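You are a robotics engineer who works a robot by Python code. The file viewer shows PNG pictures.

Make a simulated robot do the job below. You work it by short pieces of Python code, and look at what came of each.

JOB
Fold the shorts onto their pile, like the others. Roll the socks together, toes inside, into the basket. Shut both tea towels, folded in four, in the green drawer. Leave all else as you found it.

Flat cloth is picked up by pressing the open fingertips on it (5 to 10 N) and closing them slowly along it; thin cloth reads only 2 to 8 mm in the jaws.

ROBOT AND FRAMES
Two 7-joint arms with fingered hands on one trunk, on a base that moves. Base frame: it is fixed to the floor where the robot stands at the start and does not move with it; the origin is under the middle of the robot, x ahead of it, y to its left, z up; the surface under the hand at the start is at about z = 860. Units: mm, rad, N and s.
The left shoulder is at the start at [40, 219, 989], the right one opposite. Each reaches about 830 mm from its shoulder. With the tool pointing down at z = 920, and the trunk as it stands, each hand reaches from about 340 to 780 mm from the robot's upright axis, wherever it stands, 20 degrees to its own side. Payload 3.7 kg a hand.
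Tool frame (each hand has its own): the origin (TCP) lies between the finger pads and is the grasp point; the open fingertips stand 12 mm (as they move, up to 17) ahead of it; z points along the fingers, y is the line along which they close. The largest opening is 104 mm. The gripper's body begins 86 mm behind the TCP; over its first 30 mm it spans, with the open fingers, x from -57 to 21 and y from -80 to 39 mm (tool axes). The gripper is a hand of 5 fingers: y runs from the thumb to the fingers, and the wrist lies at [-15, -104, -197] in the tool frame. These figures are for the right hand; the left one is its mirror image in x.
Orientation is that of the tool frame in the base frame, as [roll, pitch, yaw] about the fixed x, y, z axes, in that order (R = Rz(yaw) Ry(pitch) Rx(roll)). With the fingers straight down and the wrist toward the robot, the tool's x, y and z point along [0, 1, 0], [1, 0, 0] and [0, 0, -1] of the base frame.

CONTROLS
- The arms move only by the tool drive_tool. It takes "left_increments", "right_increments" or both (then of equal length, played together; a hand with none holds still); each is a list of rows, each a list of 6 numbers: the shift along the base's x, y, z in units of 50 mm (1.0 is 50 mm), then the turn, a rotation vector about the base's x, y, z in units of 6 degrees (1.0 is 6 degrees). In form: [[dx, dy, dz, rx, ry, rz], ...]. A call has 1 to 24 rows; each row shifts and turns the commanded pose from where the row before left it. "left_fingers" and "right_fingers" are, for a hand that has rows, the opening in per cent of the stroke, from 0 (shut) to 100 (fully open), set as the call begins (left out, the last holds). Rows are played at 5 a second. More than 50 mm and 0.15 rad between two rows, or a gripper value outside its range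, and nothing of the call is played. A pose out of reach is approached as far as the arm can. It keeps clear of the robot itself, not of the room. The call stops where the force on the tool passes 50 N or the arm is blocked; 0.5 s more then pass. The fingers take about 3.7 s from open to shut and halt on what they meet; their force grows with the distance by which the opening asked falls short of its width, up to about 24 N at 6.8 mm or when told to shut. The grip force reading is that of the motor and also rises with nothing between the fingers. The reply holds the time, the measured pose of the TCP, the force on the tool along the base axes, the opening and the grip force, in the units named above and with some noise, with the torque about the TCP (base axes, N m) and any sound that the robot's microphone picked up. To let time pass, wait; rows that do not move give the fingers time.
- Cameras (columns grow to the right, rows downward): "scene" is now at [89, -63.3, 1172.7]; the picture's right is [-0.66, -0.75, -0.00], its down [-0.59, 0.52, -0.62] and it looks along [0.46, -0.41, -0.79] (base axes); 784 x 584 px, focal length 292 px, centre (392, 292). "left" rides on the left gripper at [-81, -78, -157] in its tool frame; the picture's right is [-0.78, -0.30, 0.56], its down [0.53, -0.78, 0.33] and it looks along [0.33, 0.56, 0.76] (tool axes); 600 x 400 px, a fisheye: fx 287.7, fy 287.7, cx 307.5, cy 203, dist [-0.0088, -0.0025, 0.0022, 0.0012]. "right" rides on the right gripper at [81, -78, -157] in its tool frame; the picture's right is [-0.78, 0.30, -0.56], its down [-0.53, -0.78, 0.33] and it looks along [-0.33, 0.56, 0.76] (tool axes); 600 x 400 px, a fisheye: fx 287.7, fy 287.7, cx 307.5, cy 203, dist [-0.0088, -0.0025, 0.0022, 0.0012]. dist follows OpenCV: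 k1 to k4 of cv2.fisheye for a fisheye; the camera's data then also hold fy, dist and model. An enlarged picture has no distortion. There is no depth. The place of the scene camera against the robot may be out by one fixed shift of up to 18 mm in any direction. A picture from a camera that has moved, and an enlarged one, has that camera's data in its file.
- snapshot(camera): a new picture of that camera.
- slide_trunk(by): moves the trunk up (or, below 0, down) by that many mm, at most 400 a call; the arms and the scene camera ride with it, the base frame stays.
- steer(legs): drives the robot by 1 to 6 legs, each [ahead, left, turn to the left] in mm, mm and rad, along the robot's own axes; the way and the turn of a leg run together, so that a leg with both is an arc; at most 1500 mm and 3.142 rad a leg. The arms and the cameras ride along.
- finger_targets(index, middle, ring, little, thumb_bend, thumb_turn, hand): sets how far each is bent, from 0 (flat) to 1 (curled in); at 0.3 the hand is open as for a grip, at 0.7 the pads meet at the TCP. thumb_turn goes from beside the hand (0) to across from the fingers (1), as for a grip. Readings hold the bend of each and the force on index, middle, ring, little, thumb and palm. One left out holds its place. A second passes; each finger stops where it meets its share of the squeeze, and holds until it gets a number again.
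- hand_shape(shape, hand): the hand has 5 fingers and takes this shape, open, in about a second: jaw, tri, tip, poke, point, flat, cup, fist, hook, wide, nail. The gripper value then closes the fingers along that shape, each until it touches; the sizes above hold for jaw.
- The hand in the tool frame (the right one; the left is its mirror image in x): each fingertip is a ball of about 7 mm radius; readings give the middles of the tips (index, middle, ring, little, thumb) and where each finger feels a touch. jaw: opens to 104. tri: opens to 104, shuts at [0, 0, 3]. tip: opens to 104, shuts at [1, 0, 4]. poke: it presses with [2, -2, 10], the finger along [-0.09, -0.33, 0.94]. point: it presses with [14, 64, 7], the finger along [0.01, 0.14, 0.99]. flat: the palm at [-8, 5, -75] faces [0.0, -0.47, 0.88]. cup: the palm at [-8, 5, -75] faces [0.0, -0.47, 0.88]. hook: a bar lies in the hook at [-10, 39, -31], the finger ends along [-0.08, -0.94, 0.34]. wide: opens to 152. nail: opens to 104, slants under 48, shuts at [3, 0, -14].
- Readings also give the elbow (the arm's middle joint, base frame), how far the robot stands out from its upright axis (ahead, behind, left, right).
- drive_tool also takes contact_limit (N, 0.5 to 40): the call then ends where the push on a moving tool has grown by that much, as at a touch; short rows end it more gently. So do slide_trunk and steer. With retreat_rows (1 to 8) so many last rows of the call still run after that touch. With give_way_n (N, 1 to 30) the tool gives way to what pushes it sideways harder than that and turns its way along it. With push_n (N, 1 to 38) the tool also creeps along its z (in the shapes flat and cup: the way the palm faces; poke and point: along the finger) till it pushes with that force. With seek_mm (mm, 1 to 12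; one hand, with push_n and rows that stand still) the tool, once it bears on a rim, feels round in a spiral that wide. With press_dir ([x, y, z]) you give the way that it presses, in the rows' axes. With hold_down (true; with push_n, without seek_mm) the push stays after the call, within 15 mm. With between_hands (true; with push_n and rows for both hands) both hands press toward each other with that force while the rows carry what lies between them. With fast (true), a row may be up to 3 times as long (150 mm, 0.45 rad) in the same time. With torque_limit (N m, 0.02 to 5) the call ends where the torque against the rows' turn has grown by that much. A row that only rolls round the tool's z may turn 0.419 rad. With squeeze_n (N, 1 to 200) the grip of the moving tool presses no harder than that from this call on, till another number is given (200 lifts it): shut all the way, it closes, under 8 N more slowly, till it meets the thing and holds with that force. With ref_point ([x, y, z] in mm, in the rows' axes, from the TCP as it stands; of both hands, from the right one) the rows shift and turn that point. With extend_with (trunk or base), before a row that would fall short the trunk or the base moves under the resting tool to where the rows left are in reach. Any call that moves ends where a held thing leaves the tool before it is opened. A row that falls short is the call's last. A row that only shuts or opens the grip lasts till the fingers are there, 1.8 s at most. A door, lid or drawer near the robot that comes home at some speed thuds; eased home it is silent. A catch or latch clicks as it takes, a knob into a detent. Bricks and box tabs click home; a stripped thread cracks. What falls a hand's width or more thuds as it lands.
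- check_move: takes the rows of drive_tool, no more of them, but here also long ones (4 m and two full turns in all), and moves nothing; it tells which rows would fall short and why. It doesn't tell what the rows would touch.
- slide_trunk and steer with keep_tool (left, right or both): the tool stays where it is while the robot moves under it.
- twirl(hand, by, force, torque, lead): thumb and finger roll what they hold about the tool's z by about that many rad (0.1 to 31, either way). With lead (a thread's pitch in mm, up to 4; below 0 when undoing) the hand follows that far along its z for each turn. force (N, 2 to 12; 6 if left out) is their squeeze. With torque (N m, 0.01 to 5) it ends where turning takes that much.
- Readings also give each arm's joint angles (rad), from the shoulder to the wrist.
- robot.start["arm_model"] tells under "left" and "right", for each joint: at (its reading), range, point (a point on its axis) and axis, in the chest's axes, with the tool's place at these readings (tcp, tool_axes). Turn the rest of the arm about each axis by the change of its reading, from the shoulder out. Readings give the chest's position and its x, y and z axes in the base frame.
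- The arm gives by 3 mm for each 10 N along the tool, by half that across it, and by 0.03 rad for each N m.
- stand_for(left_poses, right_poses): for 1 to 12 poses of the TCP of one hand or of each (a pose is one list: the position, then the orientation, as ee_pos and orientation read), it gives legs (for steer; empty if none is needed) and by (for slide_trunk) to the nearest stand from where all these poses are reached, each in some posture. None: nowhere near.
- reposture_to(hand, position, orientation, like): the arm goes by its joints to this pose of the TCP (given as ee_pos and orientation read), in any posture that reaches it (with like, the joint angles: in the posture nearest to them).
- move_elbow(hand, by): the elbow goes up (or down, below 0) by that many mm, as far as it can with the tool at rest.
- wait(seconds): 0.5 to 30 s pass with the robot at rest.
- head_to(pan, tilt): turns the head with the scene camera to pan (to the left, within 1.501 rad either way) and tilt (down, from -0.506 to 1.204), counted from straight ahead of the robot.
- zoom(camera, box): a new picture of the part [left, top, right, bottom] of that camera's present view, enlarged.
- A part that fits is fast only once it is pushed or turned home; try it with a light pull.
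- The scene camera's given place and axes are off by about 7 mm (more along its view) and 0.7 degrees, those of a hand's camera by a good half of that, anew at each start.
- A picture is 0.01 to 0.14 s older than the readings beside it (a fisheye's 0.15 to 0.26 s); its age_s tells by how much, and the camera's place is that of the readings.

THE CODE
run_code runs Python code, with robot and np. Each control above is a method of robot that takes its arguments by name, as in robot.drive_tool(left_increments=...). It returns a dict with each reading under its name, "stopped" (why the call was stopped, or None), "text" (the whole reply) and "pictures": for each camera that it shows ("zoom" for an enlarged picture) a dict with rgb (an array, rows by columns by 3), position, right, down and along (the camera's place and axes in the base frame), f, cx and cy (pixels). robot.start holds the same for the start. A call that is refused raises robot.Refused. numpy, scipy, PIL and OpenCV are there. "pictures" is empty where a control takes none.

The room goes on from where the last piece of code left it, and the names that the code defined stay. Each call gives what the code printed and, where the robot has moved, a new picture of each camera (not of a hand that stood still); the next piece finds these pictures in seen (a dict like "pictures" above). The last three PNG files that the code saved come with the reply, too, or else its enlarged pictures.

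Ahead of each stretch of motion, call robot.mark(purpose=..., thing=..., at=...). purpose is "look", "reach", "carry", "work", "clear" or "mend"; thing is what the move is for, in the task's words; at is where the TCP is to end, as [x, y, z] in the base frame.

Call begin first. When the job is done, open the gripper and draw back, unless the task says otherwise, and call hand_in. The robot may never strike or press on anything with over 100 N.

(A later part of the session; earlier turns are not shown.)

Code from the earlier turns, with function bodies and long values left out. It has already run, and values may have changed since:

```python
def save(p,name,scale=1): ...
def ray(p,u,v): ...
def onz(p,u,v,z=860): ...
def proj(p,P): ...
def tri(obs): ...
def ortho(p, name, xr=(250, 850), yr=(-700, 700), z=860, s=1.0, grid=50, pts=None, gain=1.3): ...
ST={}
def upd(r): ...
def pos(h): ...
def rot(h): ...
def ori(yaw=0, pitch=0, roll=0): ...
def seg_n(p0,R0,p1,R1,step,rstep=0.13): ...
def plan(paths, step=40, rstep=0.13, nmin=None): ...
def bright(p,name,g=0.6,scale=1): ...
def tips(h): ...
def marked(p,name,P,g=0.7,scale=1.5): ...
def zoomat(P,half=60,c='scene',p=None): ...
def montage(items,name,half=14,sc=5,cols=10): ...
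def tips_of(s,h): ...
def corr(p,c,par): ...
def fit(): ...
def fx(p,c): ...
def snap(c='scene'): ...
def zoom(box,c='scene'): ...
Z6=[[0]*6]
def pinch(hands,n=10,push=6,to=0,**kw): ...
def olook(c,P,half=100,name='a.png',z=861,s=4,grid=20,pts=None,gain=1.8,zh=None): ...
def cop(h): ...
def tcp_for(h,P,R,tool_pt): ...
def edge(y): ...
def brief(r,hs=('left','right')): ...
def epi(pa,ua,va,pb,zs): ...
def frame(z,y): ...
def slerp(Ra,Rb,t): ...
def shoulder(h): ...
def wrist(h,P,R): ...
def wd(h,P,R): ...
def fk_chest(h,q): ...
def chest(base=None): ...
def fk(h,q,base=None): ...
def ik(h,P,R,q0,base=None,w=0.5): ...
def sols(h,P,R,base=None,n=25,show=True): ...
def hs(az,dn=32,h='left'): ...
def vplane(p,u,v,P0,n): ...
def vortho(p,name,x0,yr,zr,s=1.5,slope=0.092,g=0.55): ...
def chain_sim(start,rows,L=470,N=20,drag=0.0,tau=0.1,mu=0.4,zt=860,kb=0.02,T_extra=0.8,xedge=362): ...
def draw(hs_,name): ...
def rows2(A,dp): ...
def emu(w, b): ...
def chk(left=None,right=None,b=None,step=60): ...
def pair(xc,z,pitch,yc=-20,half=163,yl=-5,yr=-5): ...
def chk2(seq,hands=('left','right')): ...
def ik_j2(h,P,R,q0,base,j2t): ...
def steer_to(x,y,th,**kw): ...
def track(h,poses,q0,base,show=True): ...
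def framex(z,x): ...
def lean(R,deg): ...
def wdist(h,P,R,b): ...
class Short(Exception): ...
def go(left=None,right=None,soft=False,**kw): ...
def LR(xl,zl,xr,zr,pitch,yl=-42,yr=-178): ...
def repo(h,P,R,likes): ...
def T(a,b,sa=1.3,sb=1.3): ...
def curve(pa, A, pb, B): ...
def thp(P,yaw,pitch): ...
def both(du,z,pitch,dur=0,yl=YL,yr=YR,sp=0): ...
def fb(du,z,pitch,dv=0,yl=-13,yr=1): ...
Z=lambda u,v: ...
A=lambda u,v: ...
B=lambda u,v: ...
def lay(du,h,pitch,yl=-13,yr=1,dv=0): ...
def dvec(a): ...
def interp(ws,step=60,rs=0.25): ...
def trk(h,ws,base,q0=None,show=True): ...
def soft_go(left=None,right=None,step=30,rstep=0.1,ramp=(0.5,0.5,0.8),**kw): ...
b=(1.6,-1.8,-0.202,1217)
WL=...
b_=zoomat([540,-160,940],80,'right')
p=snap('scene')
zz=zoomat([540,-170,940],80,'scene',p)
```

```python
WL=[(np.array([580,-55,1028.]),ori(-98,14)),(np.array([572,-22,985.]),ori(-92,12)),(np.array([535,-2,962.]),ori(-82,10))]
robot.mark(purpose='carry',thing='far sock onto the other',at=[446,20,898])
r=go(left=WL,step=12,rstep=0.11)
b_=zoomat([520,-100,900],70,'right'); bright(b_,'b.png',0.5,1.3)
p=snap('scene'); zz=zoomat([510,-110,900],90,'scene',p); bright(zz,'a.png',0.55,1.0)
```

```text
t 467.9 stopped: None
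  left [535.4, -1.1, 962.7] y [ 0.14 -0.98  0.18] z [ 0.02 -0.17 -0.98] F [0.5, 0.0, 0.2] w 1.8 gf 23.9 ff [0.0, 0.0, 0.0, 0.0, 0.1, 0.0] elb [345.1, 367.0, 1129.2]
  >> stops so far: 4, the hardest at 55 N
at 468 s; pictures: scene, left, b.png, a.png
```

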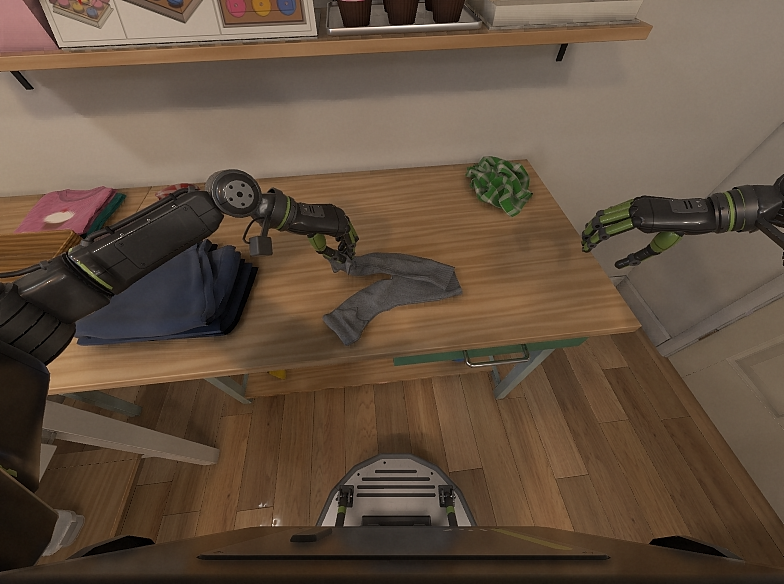

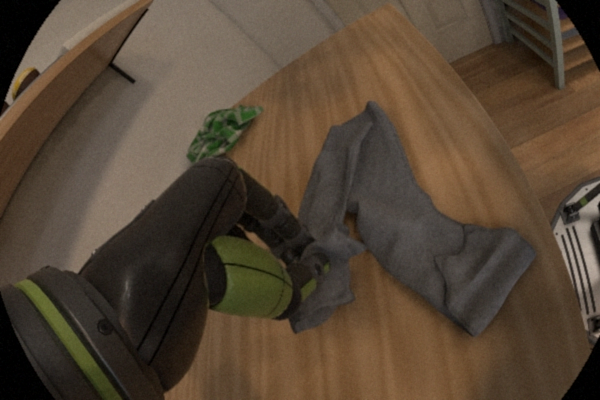

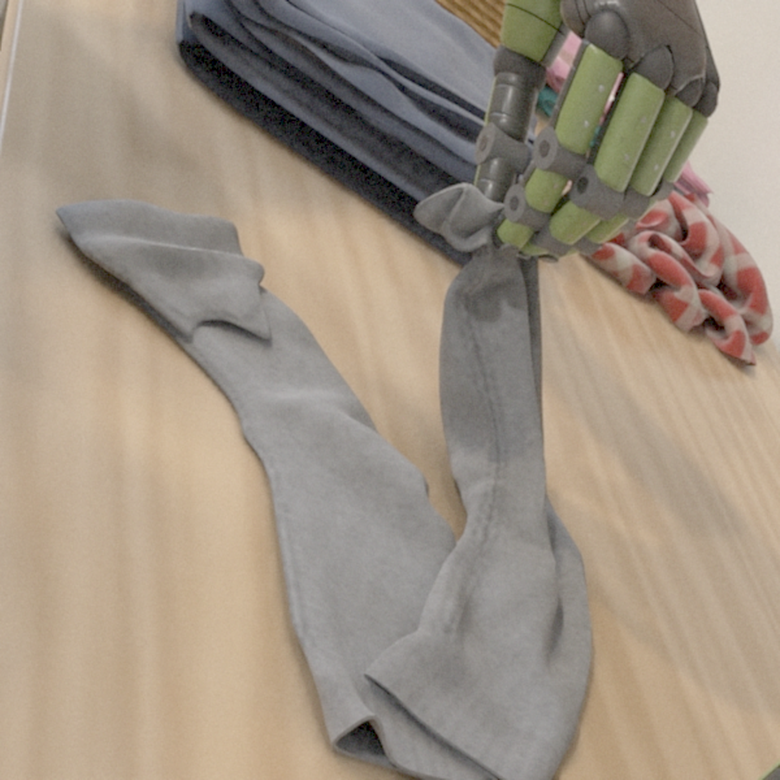

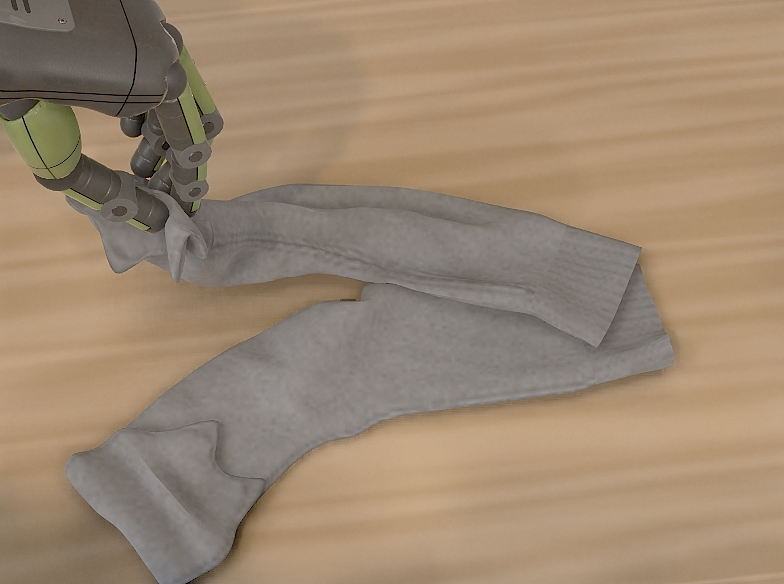

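```python
WL=[(np.array([480,10,948.]),ori(-68,8)),(np.array([425,8,935.]),ori(-55,6))]
r=go(left=WL,step=12,rstep=0.11)
b_=zoomat([500,-100,880],70,'right'); bright(b_,'b.png',0.5,1.3)
p=snap('scene'); zz=zoomat([490,-110,880],90,'scene',p); ortho([p,zz],'o.png',(330,680),(-300,110),864,2.3,20,gain=1.7)
```

```text
t 470.6 stopped: None
  left [424.4, 7.6, 935.6] y [ 0.57 -0.81  0.11] z [ 0.06 -0.09 -0.99] F [0.3, -0.3, 0.2] w 1.8 gf 24.1 ff [0.1, 0.0, 0.1, 0.1, 0.0, 0.1] elb [311.1, 409.1, 1120.2]
  >> stops so far: 4, the hardest at 55 N
at 471 s; pictures: scene, left, b.png, o.png
```

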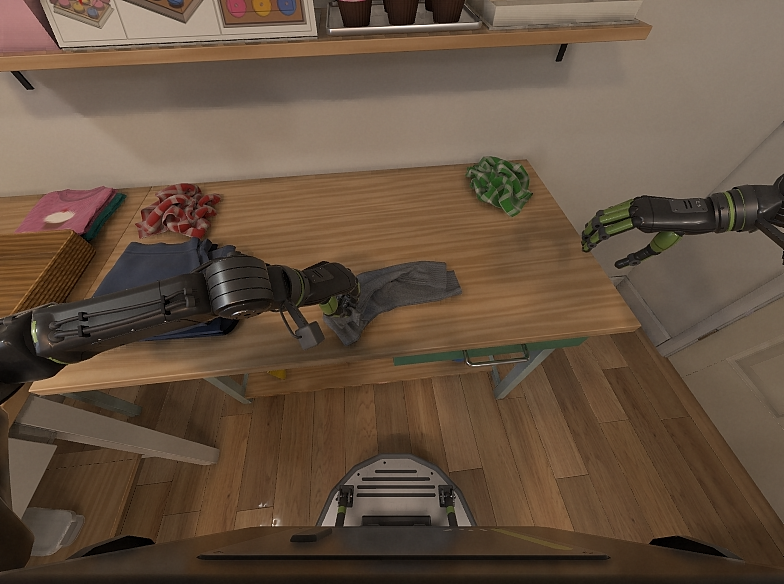

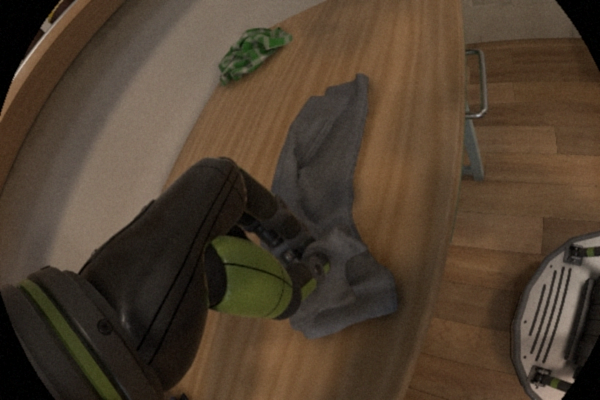

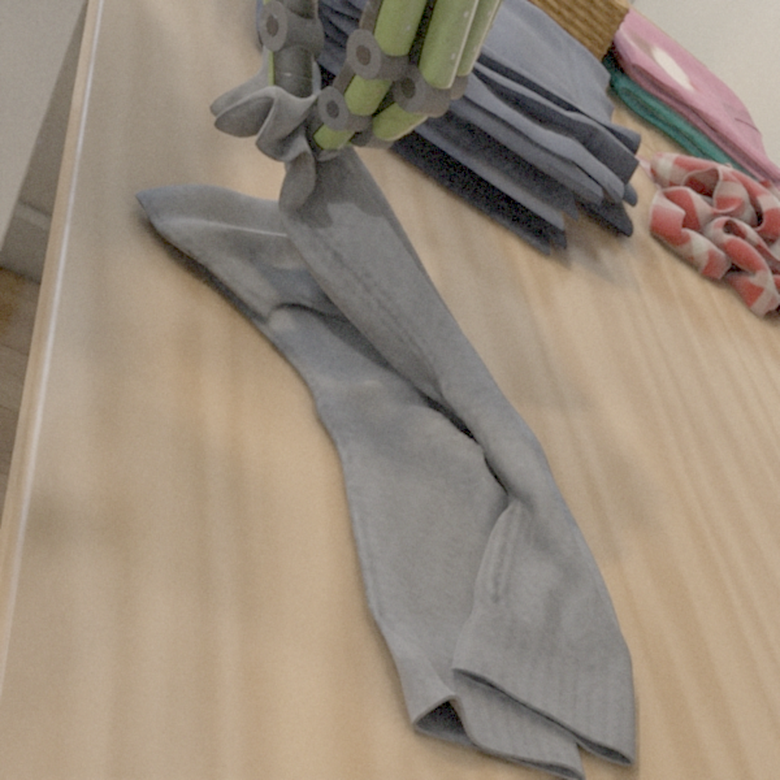

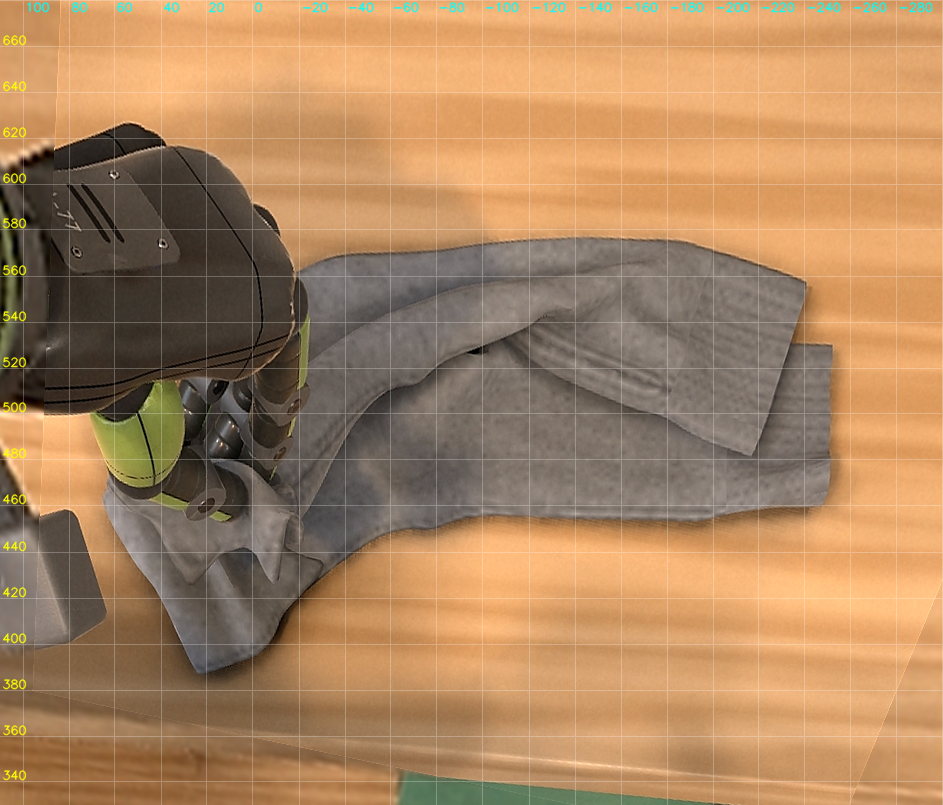

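```python
WL=[(np.array([438,10,975.]),ori(-62,8)),(np.array([446,14,1008.]),ori(-68,10))]
r=go(left=WL,step=12,rstep=0.11)
b_=zoomat([490,-100,900],70,'right'); bright(b_,'b.png',0.5,1.3)
p=snap('scene'); zz=zoomat([490,-110,880],90,'scene',p); ortho([p,zz],'o.png',(330,680),(-300,110),864,2.3,20,gain=1.7)
```

```text
t 472.5 stopped: None
  left [447.1, 14.2, 1007.9] y [ 0.37 -0.91  0.17] z [ 0.06 -0.16 -0.99] F [0.2, 0.0, 0.1] w 1.8 gf 24.2 ff [0.0, 0.0, 0.0, 0.0, 0.0, 0.0] elb [310.0, 424.1, 1160.1]
  >> stops so far: 4, the hardest at 55 N
at 473 s; pictures: scene, left, b.png, o.png
```

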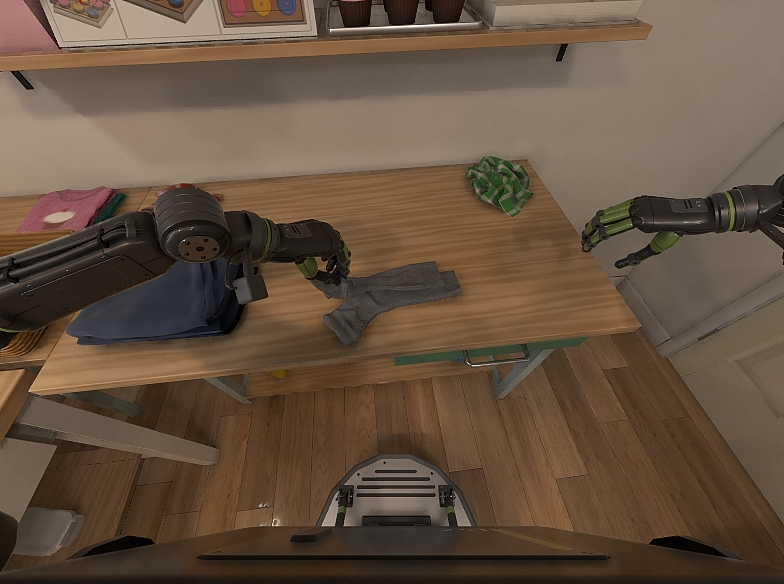

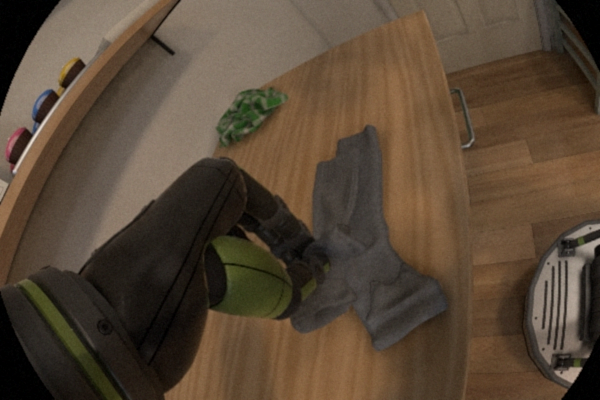

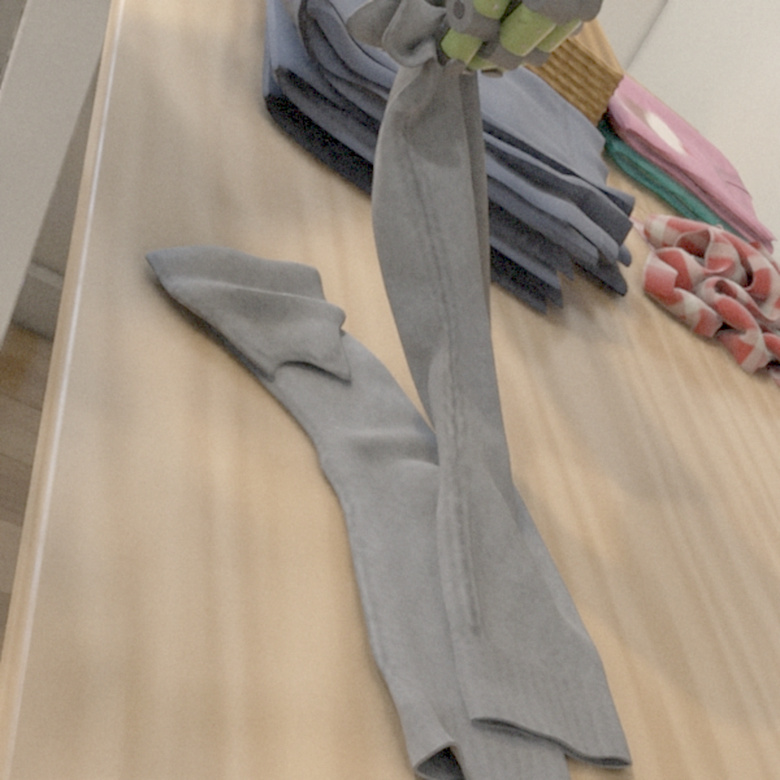

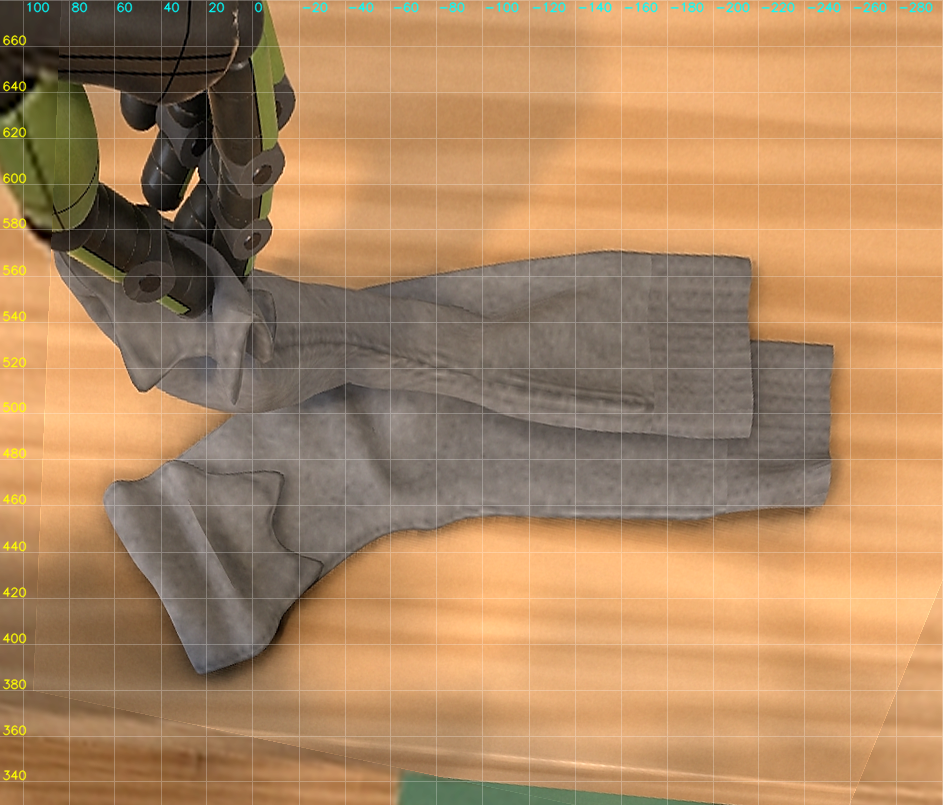

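```python
WL=[(np.array([424,30,965.]),ori(-60,4)),(np.array([426,32,925.]),ori(-58,-4)),(np.array([436,20,899.]),ori(-60,-12))]
r=go(left=WL,step=12,rstep=0.11)
b_=zoomat([470,-40,880],60,'right'); bright(b_,'b.png',0.5,1.3)
p=snap('scene'); zz=zoomat([490,-110,880],90,'scene',p); ortho([p,zz],'o.png',(330,680),(-300,110),864,2.3,20,gain=1.7)
```

```text
t 475.6 stopped: None
  left [435.0, 19.9, 898.0] y [ 0.49 -0.85 -0.21] z [-0.1   0.18 -0.98] F [0.0, -0.1, -0.4] w 1.8 gf 23.5 ff [0.1, 0.0, 0.0, 0.1, 0.0, 0.1] elb [345.0, 367.0, 1128.1]
  >> stops so far: 4, the hardest at 55 N
at 476 s; pictures: scene, left, b.png, o.png
```

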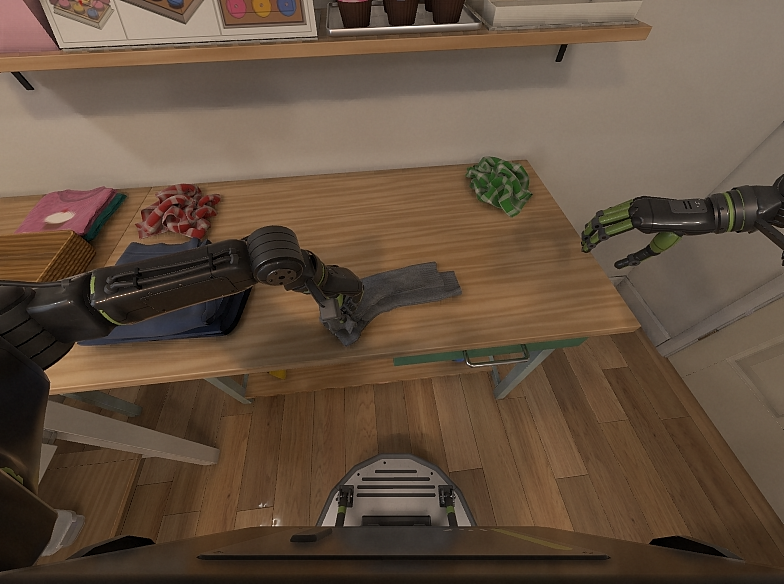

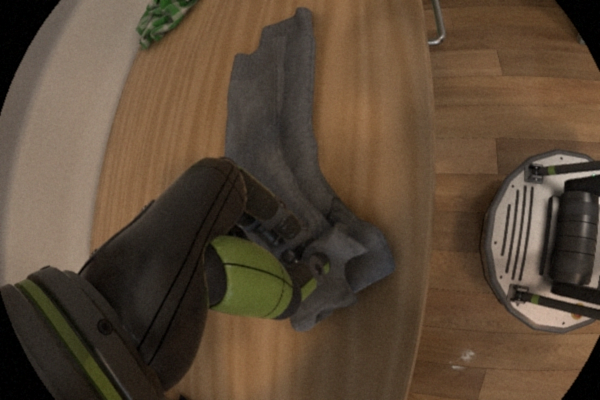

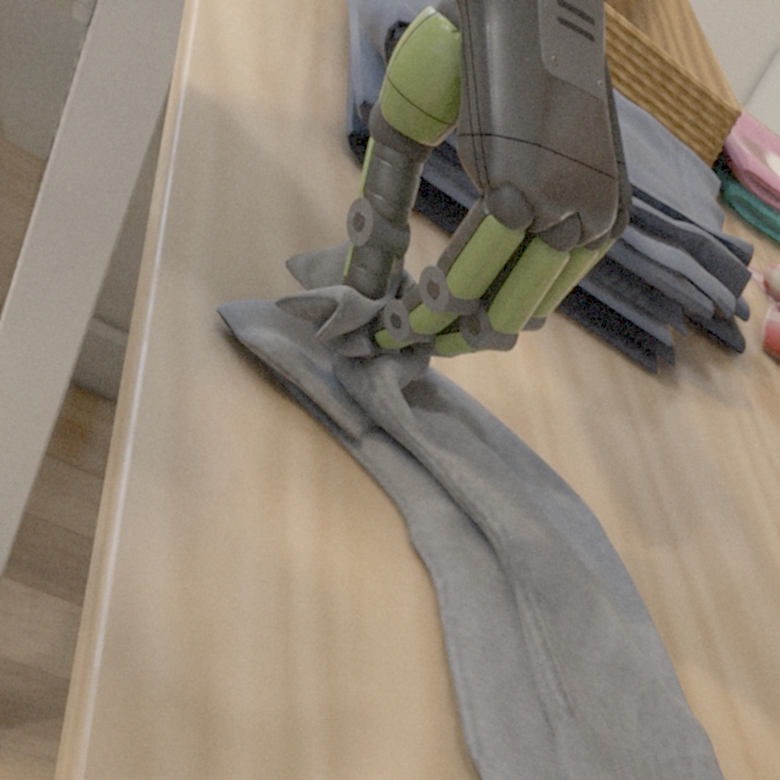

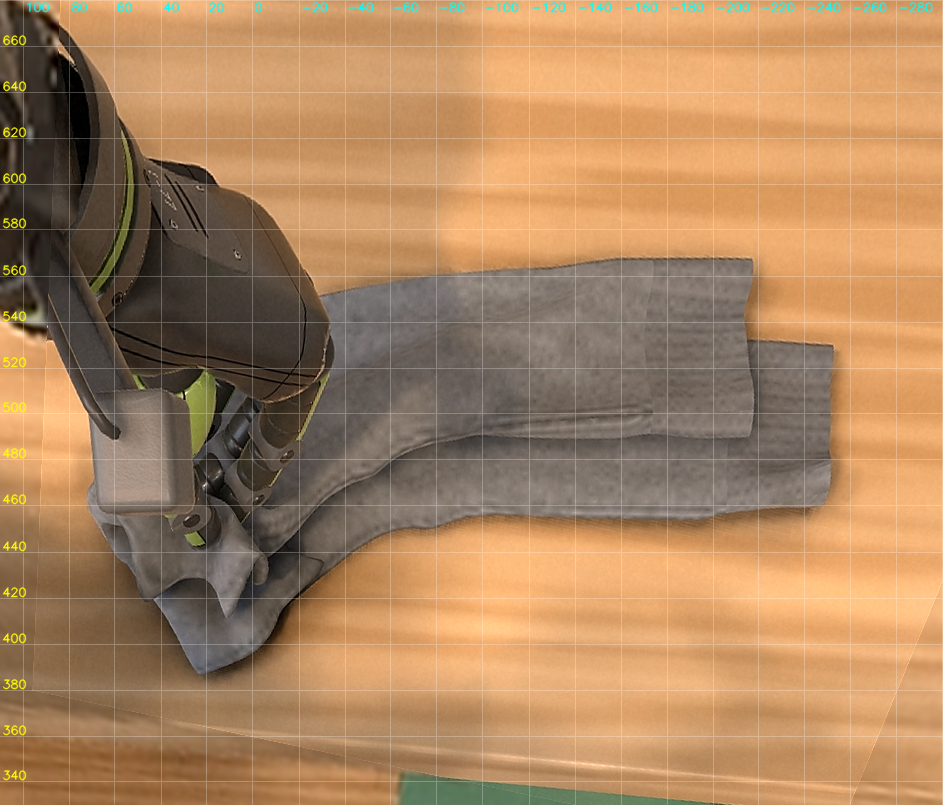

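```python
robot.mark(purpose='clear',thing='far sock',at=[440,12,950])
r=go(left=[(np.array([441,9,897.]),ori(-60,-12))],nmin=3)
r=go(left=[(np.array([441,9,905.]),ori(-60,-8))],nmin=7,lf=45)
r=go(left=[(np.array([436,22,960.]),ori(-60,10))],step=15,lf=65)
b_=zoomat([440,10,875],45,'right'); bright(b_,'b.png',0.5,1.3)
a=zoomat([440,10,875],80,'left'); bright(a,'a.png',0.5,1.3)
olook('left',[460,-20],110,'o.png',z=868,s=3.5)
```

```text
t 477.3 stopped: None
  left [442.2, 8.8, 897.2] y [ 0.49 -0.84 -0.21] z [-0.1   0.18 -0.98] F [0.2, -0.2, -0.3] w 1.8 gf 24.2 ff [0.0, 0.0, 0.0, 0.0, 0.0, 0.1] elb [350.9, 355.1, 1124.8]
  >> stops so far: 4, the hardest at 55 N
t 479.2 stopped: None
  left [440.2, 8.6, 905.0] y [ 0.49 -0.86 -0.14] z [-0.07  0.12 -0.99] F [0.2, 0.0, -0.5] w 45.8 gf 0.0 ff [0.0, 0.0, 0.1, 0.0, 0.0, 0.0] elb [343.1, 368.9, 1124.9]
  >> stops so far: 4, the hardest at 55 N
t 480.6 stopped: None
  left [436.4, 23.4, 960.5] y [ 0.49 -0.85  0.18] z [ 0.08 -0.15 -0.98] F [0.2, -0.3, 0.1] w 68.0 gf 0.0 ff [0.1, 0.0, 0.0, 0.0, 0.0, 0.0] elb [294.1, 432.0, 1138.9]
  >> stops so far: 4, the hardest at 55 N
at 481 s; pictures: scene, left, b.png, a.png, o.png
```

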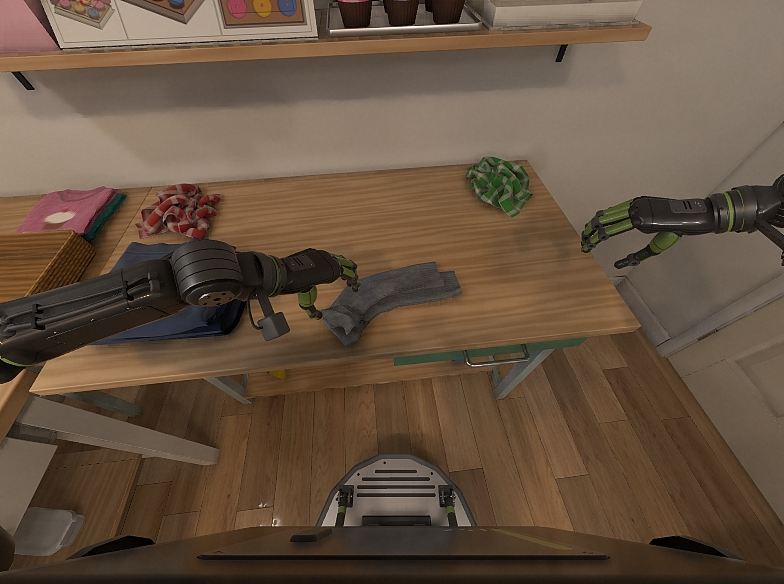

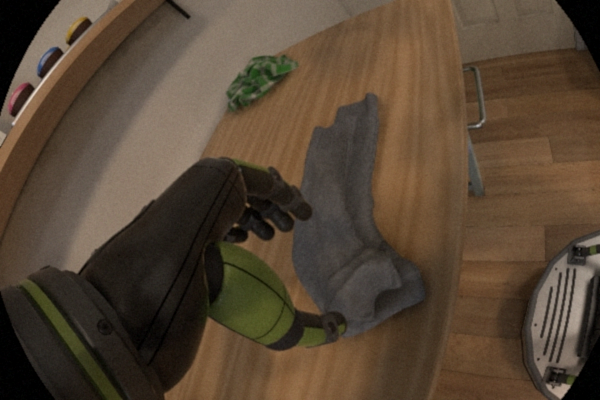

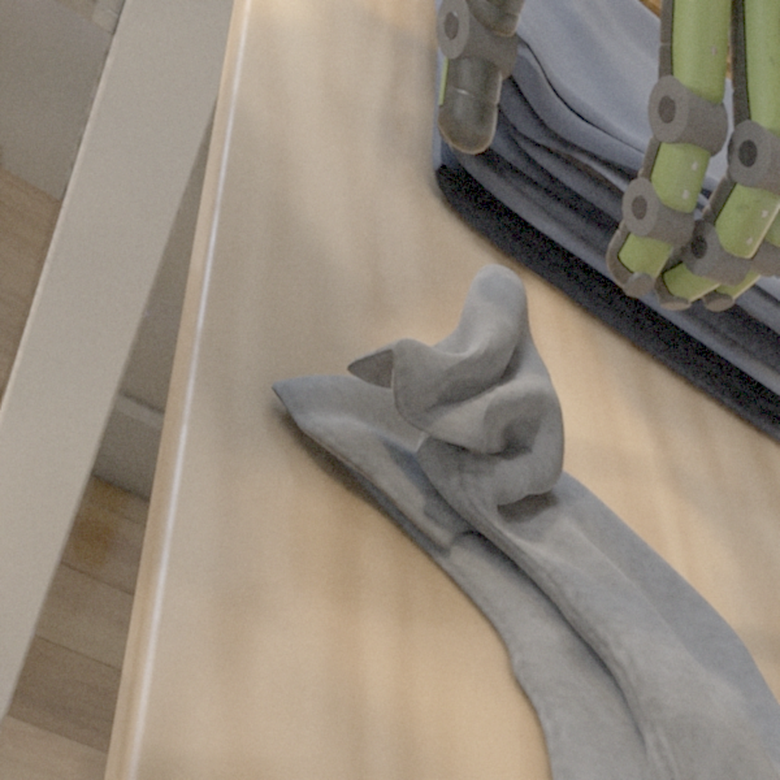

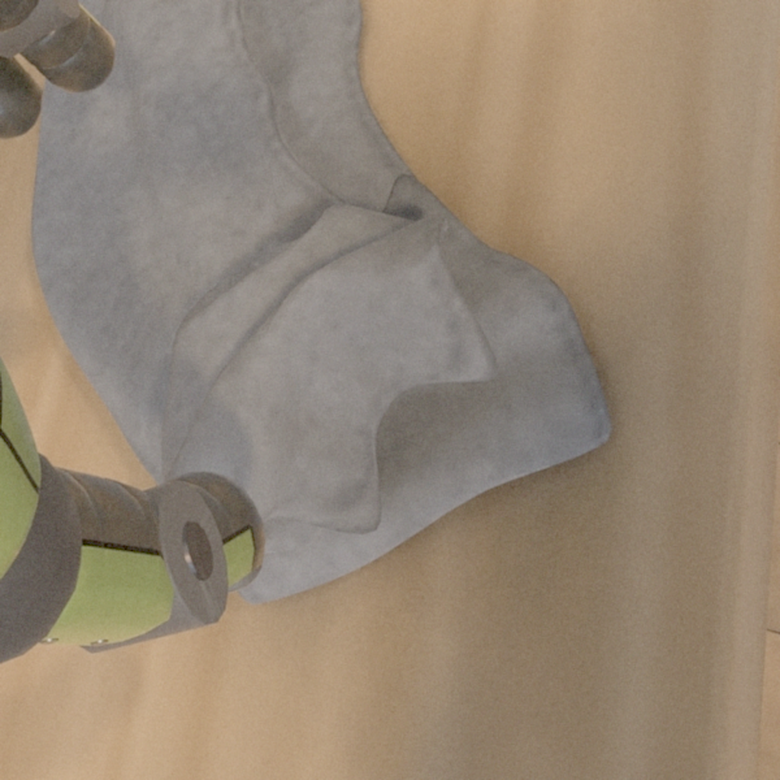

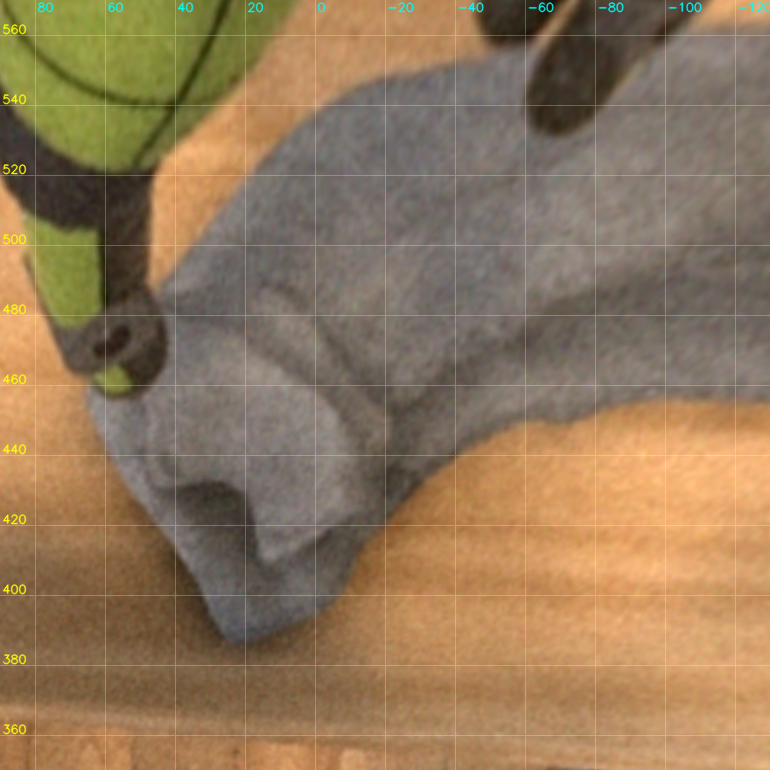

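```python
d=dvec(-62); N=np.array([430,43,0.])
P=N+13*d+[0,0,881]; R=ori(-62,16)
robot.mark(purpose='reach',thing='socks (toes)',at=P.round().tolist())
r=go(left=[(P+[0,0,40]-2*d,R),(P,R)],step=12,lf=40)
print(tips('left').round())
b_=zoomat([436,30,875],35,'right'); bright(b_,'b.png',0.5,1.3)
a=zoomat(P,70,'left'); bright(a,'a.png',0.5,1.3)
```

```text
t 482.5 stopped: None
  left [435.4, 30.7, 881.1] y [ 0.45 -0.85  0.27] z [ 0.13 -0.24 -0.96] F [0.2, -0.1, 1.1] w 41.1 gf 0.0 ff [0.1, 0.1, 0.0, 0.0, 0.1, 0.0] elb [270.1, 441.0, 1110.0]
  >> stops so far: 4, the hardest at 55 N
[[444.   4. 885.]
 [458.  11. 885.]
 [473.  19. 889.]
 [486.  27. 902.]
 [422.  55. 870.]]
at 483 s; pictures: scene, left, b.png, a.png
```

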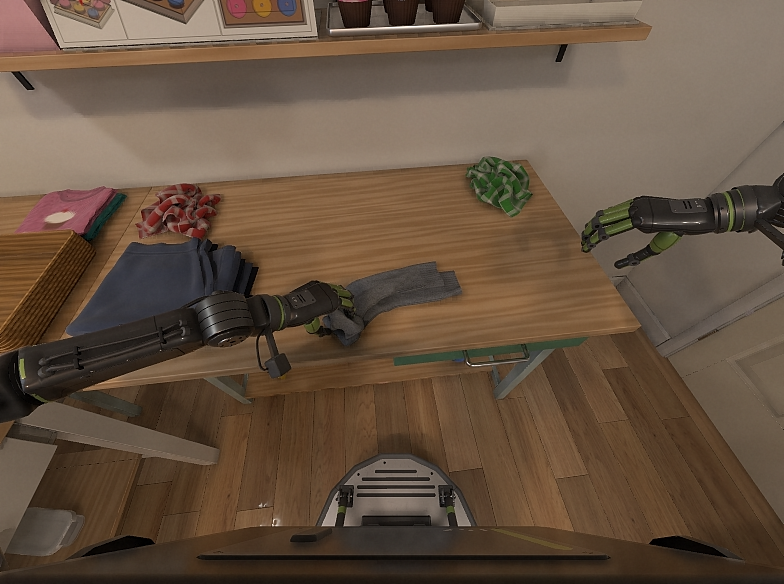

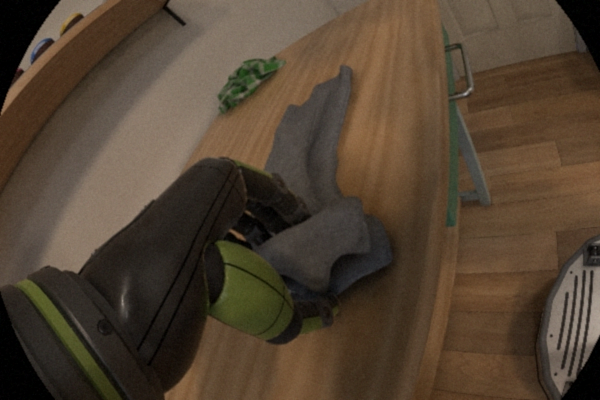

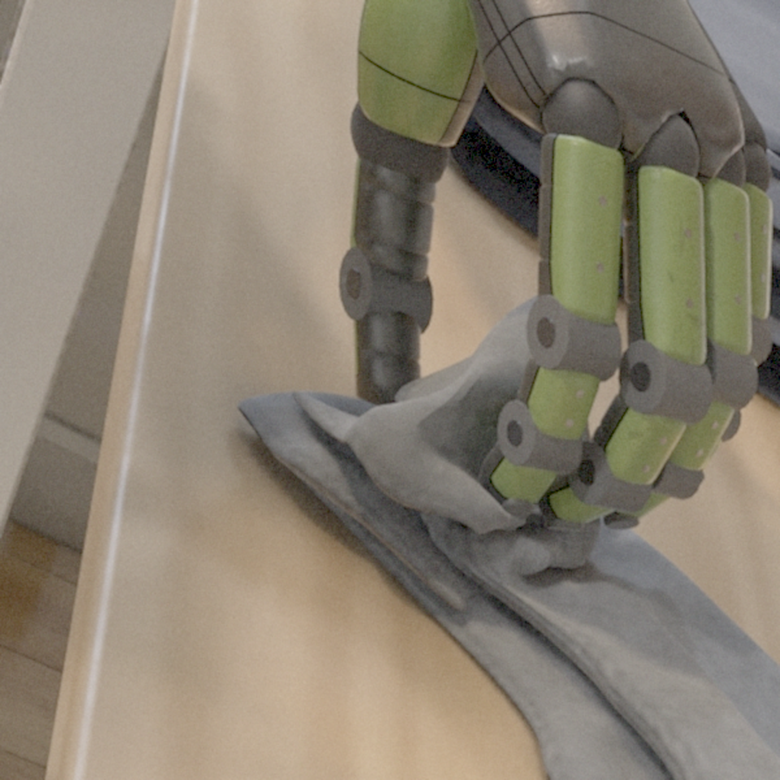

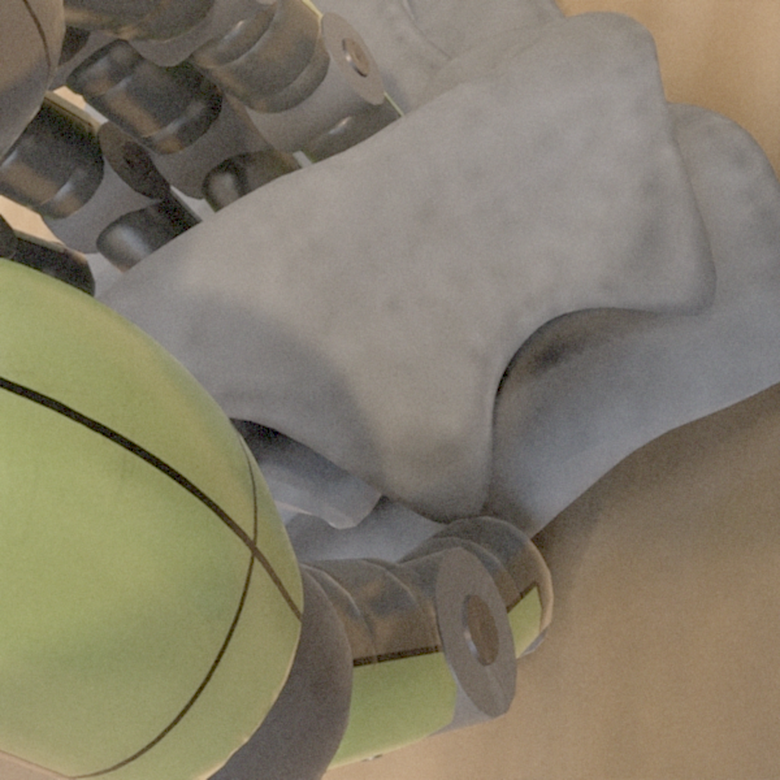

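```python
robot.mark(purpose='work',thing='socks (roll from the toes)',at=[465,-25,895])
r=upd(robot.drive_tool(left_increments=[[0,0,-0.04,0,0,0]]*1+Z6*2,push_n=3,press_dir=[0,0,-1])); brief(r,('left',))
rows=[list(d*2.4/50+[0,0,-0.5/50])+[0,0,0]]*7+Z6*3
r=upd(robot.drive_tool(left_increments=rows,left_fingers=0,push_n=4,press_dir=[0,0,-1])); brief(r,('left',)); print(ST['left_fingertips'])
b_=zoomat(pos('left'),35,'right'); bright(b_,'b.png',0.5,1.3)
a=zoomat(pos('left'),80,'left'); bright(a,'a.png',0.5,1.3)
```

```text
t 483.8 stopped: None
  left [435.4, 31.5, 878.7] y [ 0.45 -0.85  0.27] z [ 0.13 -0.24 -0.96] F [0.2, 0.0, 2.6] w 42.0 gf 0.0 ff [0.0, 0.1, 0.1, 0.0, 1.5, 0.0] elb [269.8, 441.1, 1109.1]
  >> left_mean force: [0.21, 0.14, 2.02]
  >> left_touch: [-, -, -, -, [-2.9, -33.0, 12.5]]
  >> right_mean force: [0.1, 0.25, 0.17]
  >> stops so far: 4, the hardest at 55 N
t 486.3 stopped: None
  left [444.4, 16.6, 878.3] y [ 0.45 -0.85  0.27] z [ 0.13 -0.24 -0.96] F [1.2, 0.0, 5.9] w 0.0 gf 23.7 ff [0.0, 0.0, 0.0, 0.0, 0.0, 0.0] elb [279.9, 429.0, 1100.8]
  >> left_mean force: [0.55, -0.1, 6.25]
  >> right_mean force: [0.1, 0.29, 0.17]
  >> stops so far: 4, the hardest at 55 N
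[[-8.8, 7.5, 5.1], [10.1, 6.0, 5.3], [27.7, 1.0, 1.2], [42.6, 0.8, -11.6], [-1.1, -12.2, 3.3]]
at 486 s; pictures: scene, left, b.png, a.png
```

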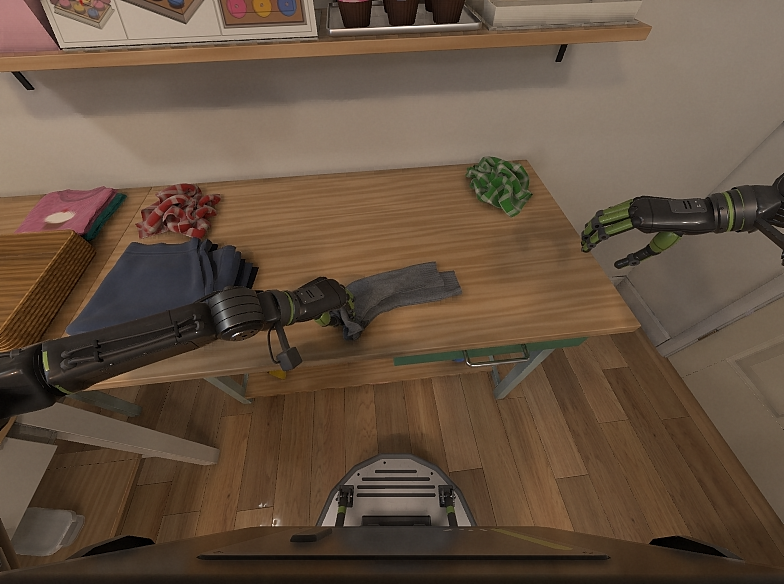

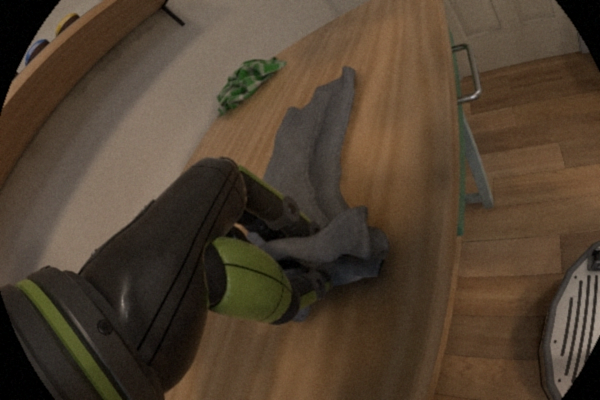

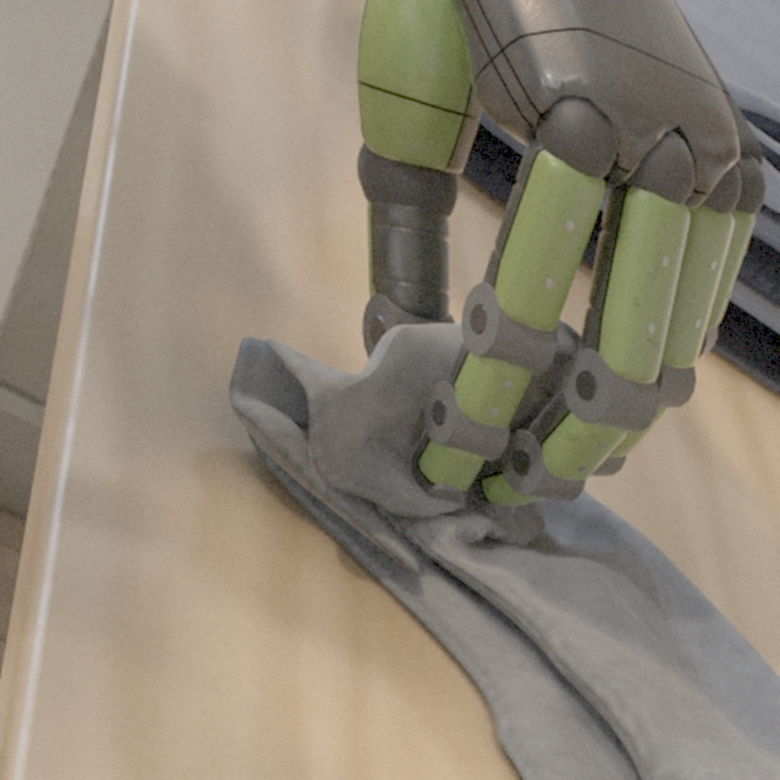

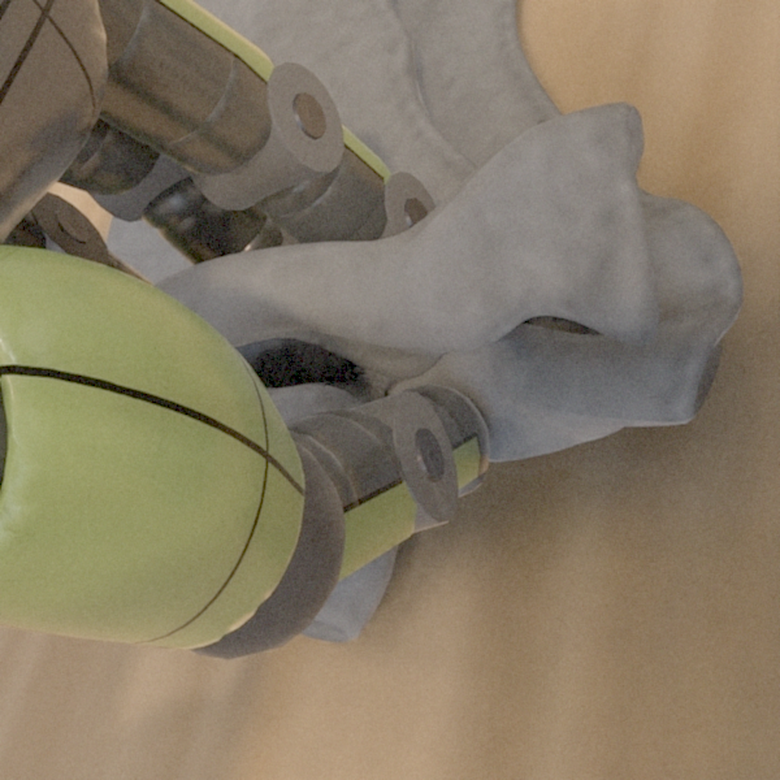

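```python
P0=pos('left').copy(); d2=dvec(-66)
WL=[(np.r_[(P0+8*d2)[:2],895],ori(-63,2)),(np.r_[(P0+26*d2)[:2],902],ori(-67,-18)),(np.r_[(P0+44*d2)[:2],893],ori(-72,-36))]
r=go(left=WL,step=8,rstep=0.11)
b_=zoomat(pos('left'),35,'right'); bright(b_,'b.png',0.5,1.3)
a=zoomat(pos('left'),90,'left'); bright(a,'a.png',0.5,1.3)
p=snap('scene'); zz=zoomat(pos('left'),35,'scene',p); bright(zz,'c.png',0.55,1.0)
```

```text
t 488.8 stopped: None
  left [461.4, -24.1, 891.5] y [ 0.25 -0.77 -0.59] z [-0.19  0.56 -0.81] F [-0.2, -0.4, -1.1] w 0.0 gf 24.3 ff [0.0, 0.0, 0.1, 0.1, 0.0, 0.0] elb [394.0, 231.1, 1144.2]
  >> stops so far: 4, the hardest at 55 N
at 489 s; pictures: scene, left, b.png, a.png, c.png
```

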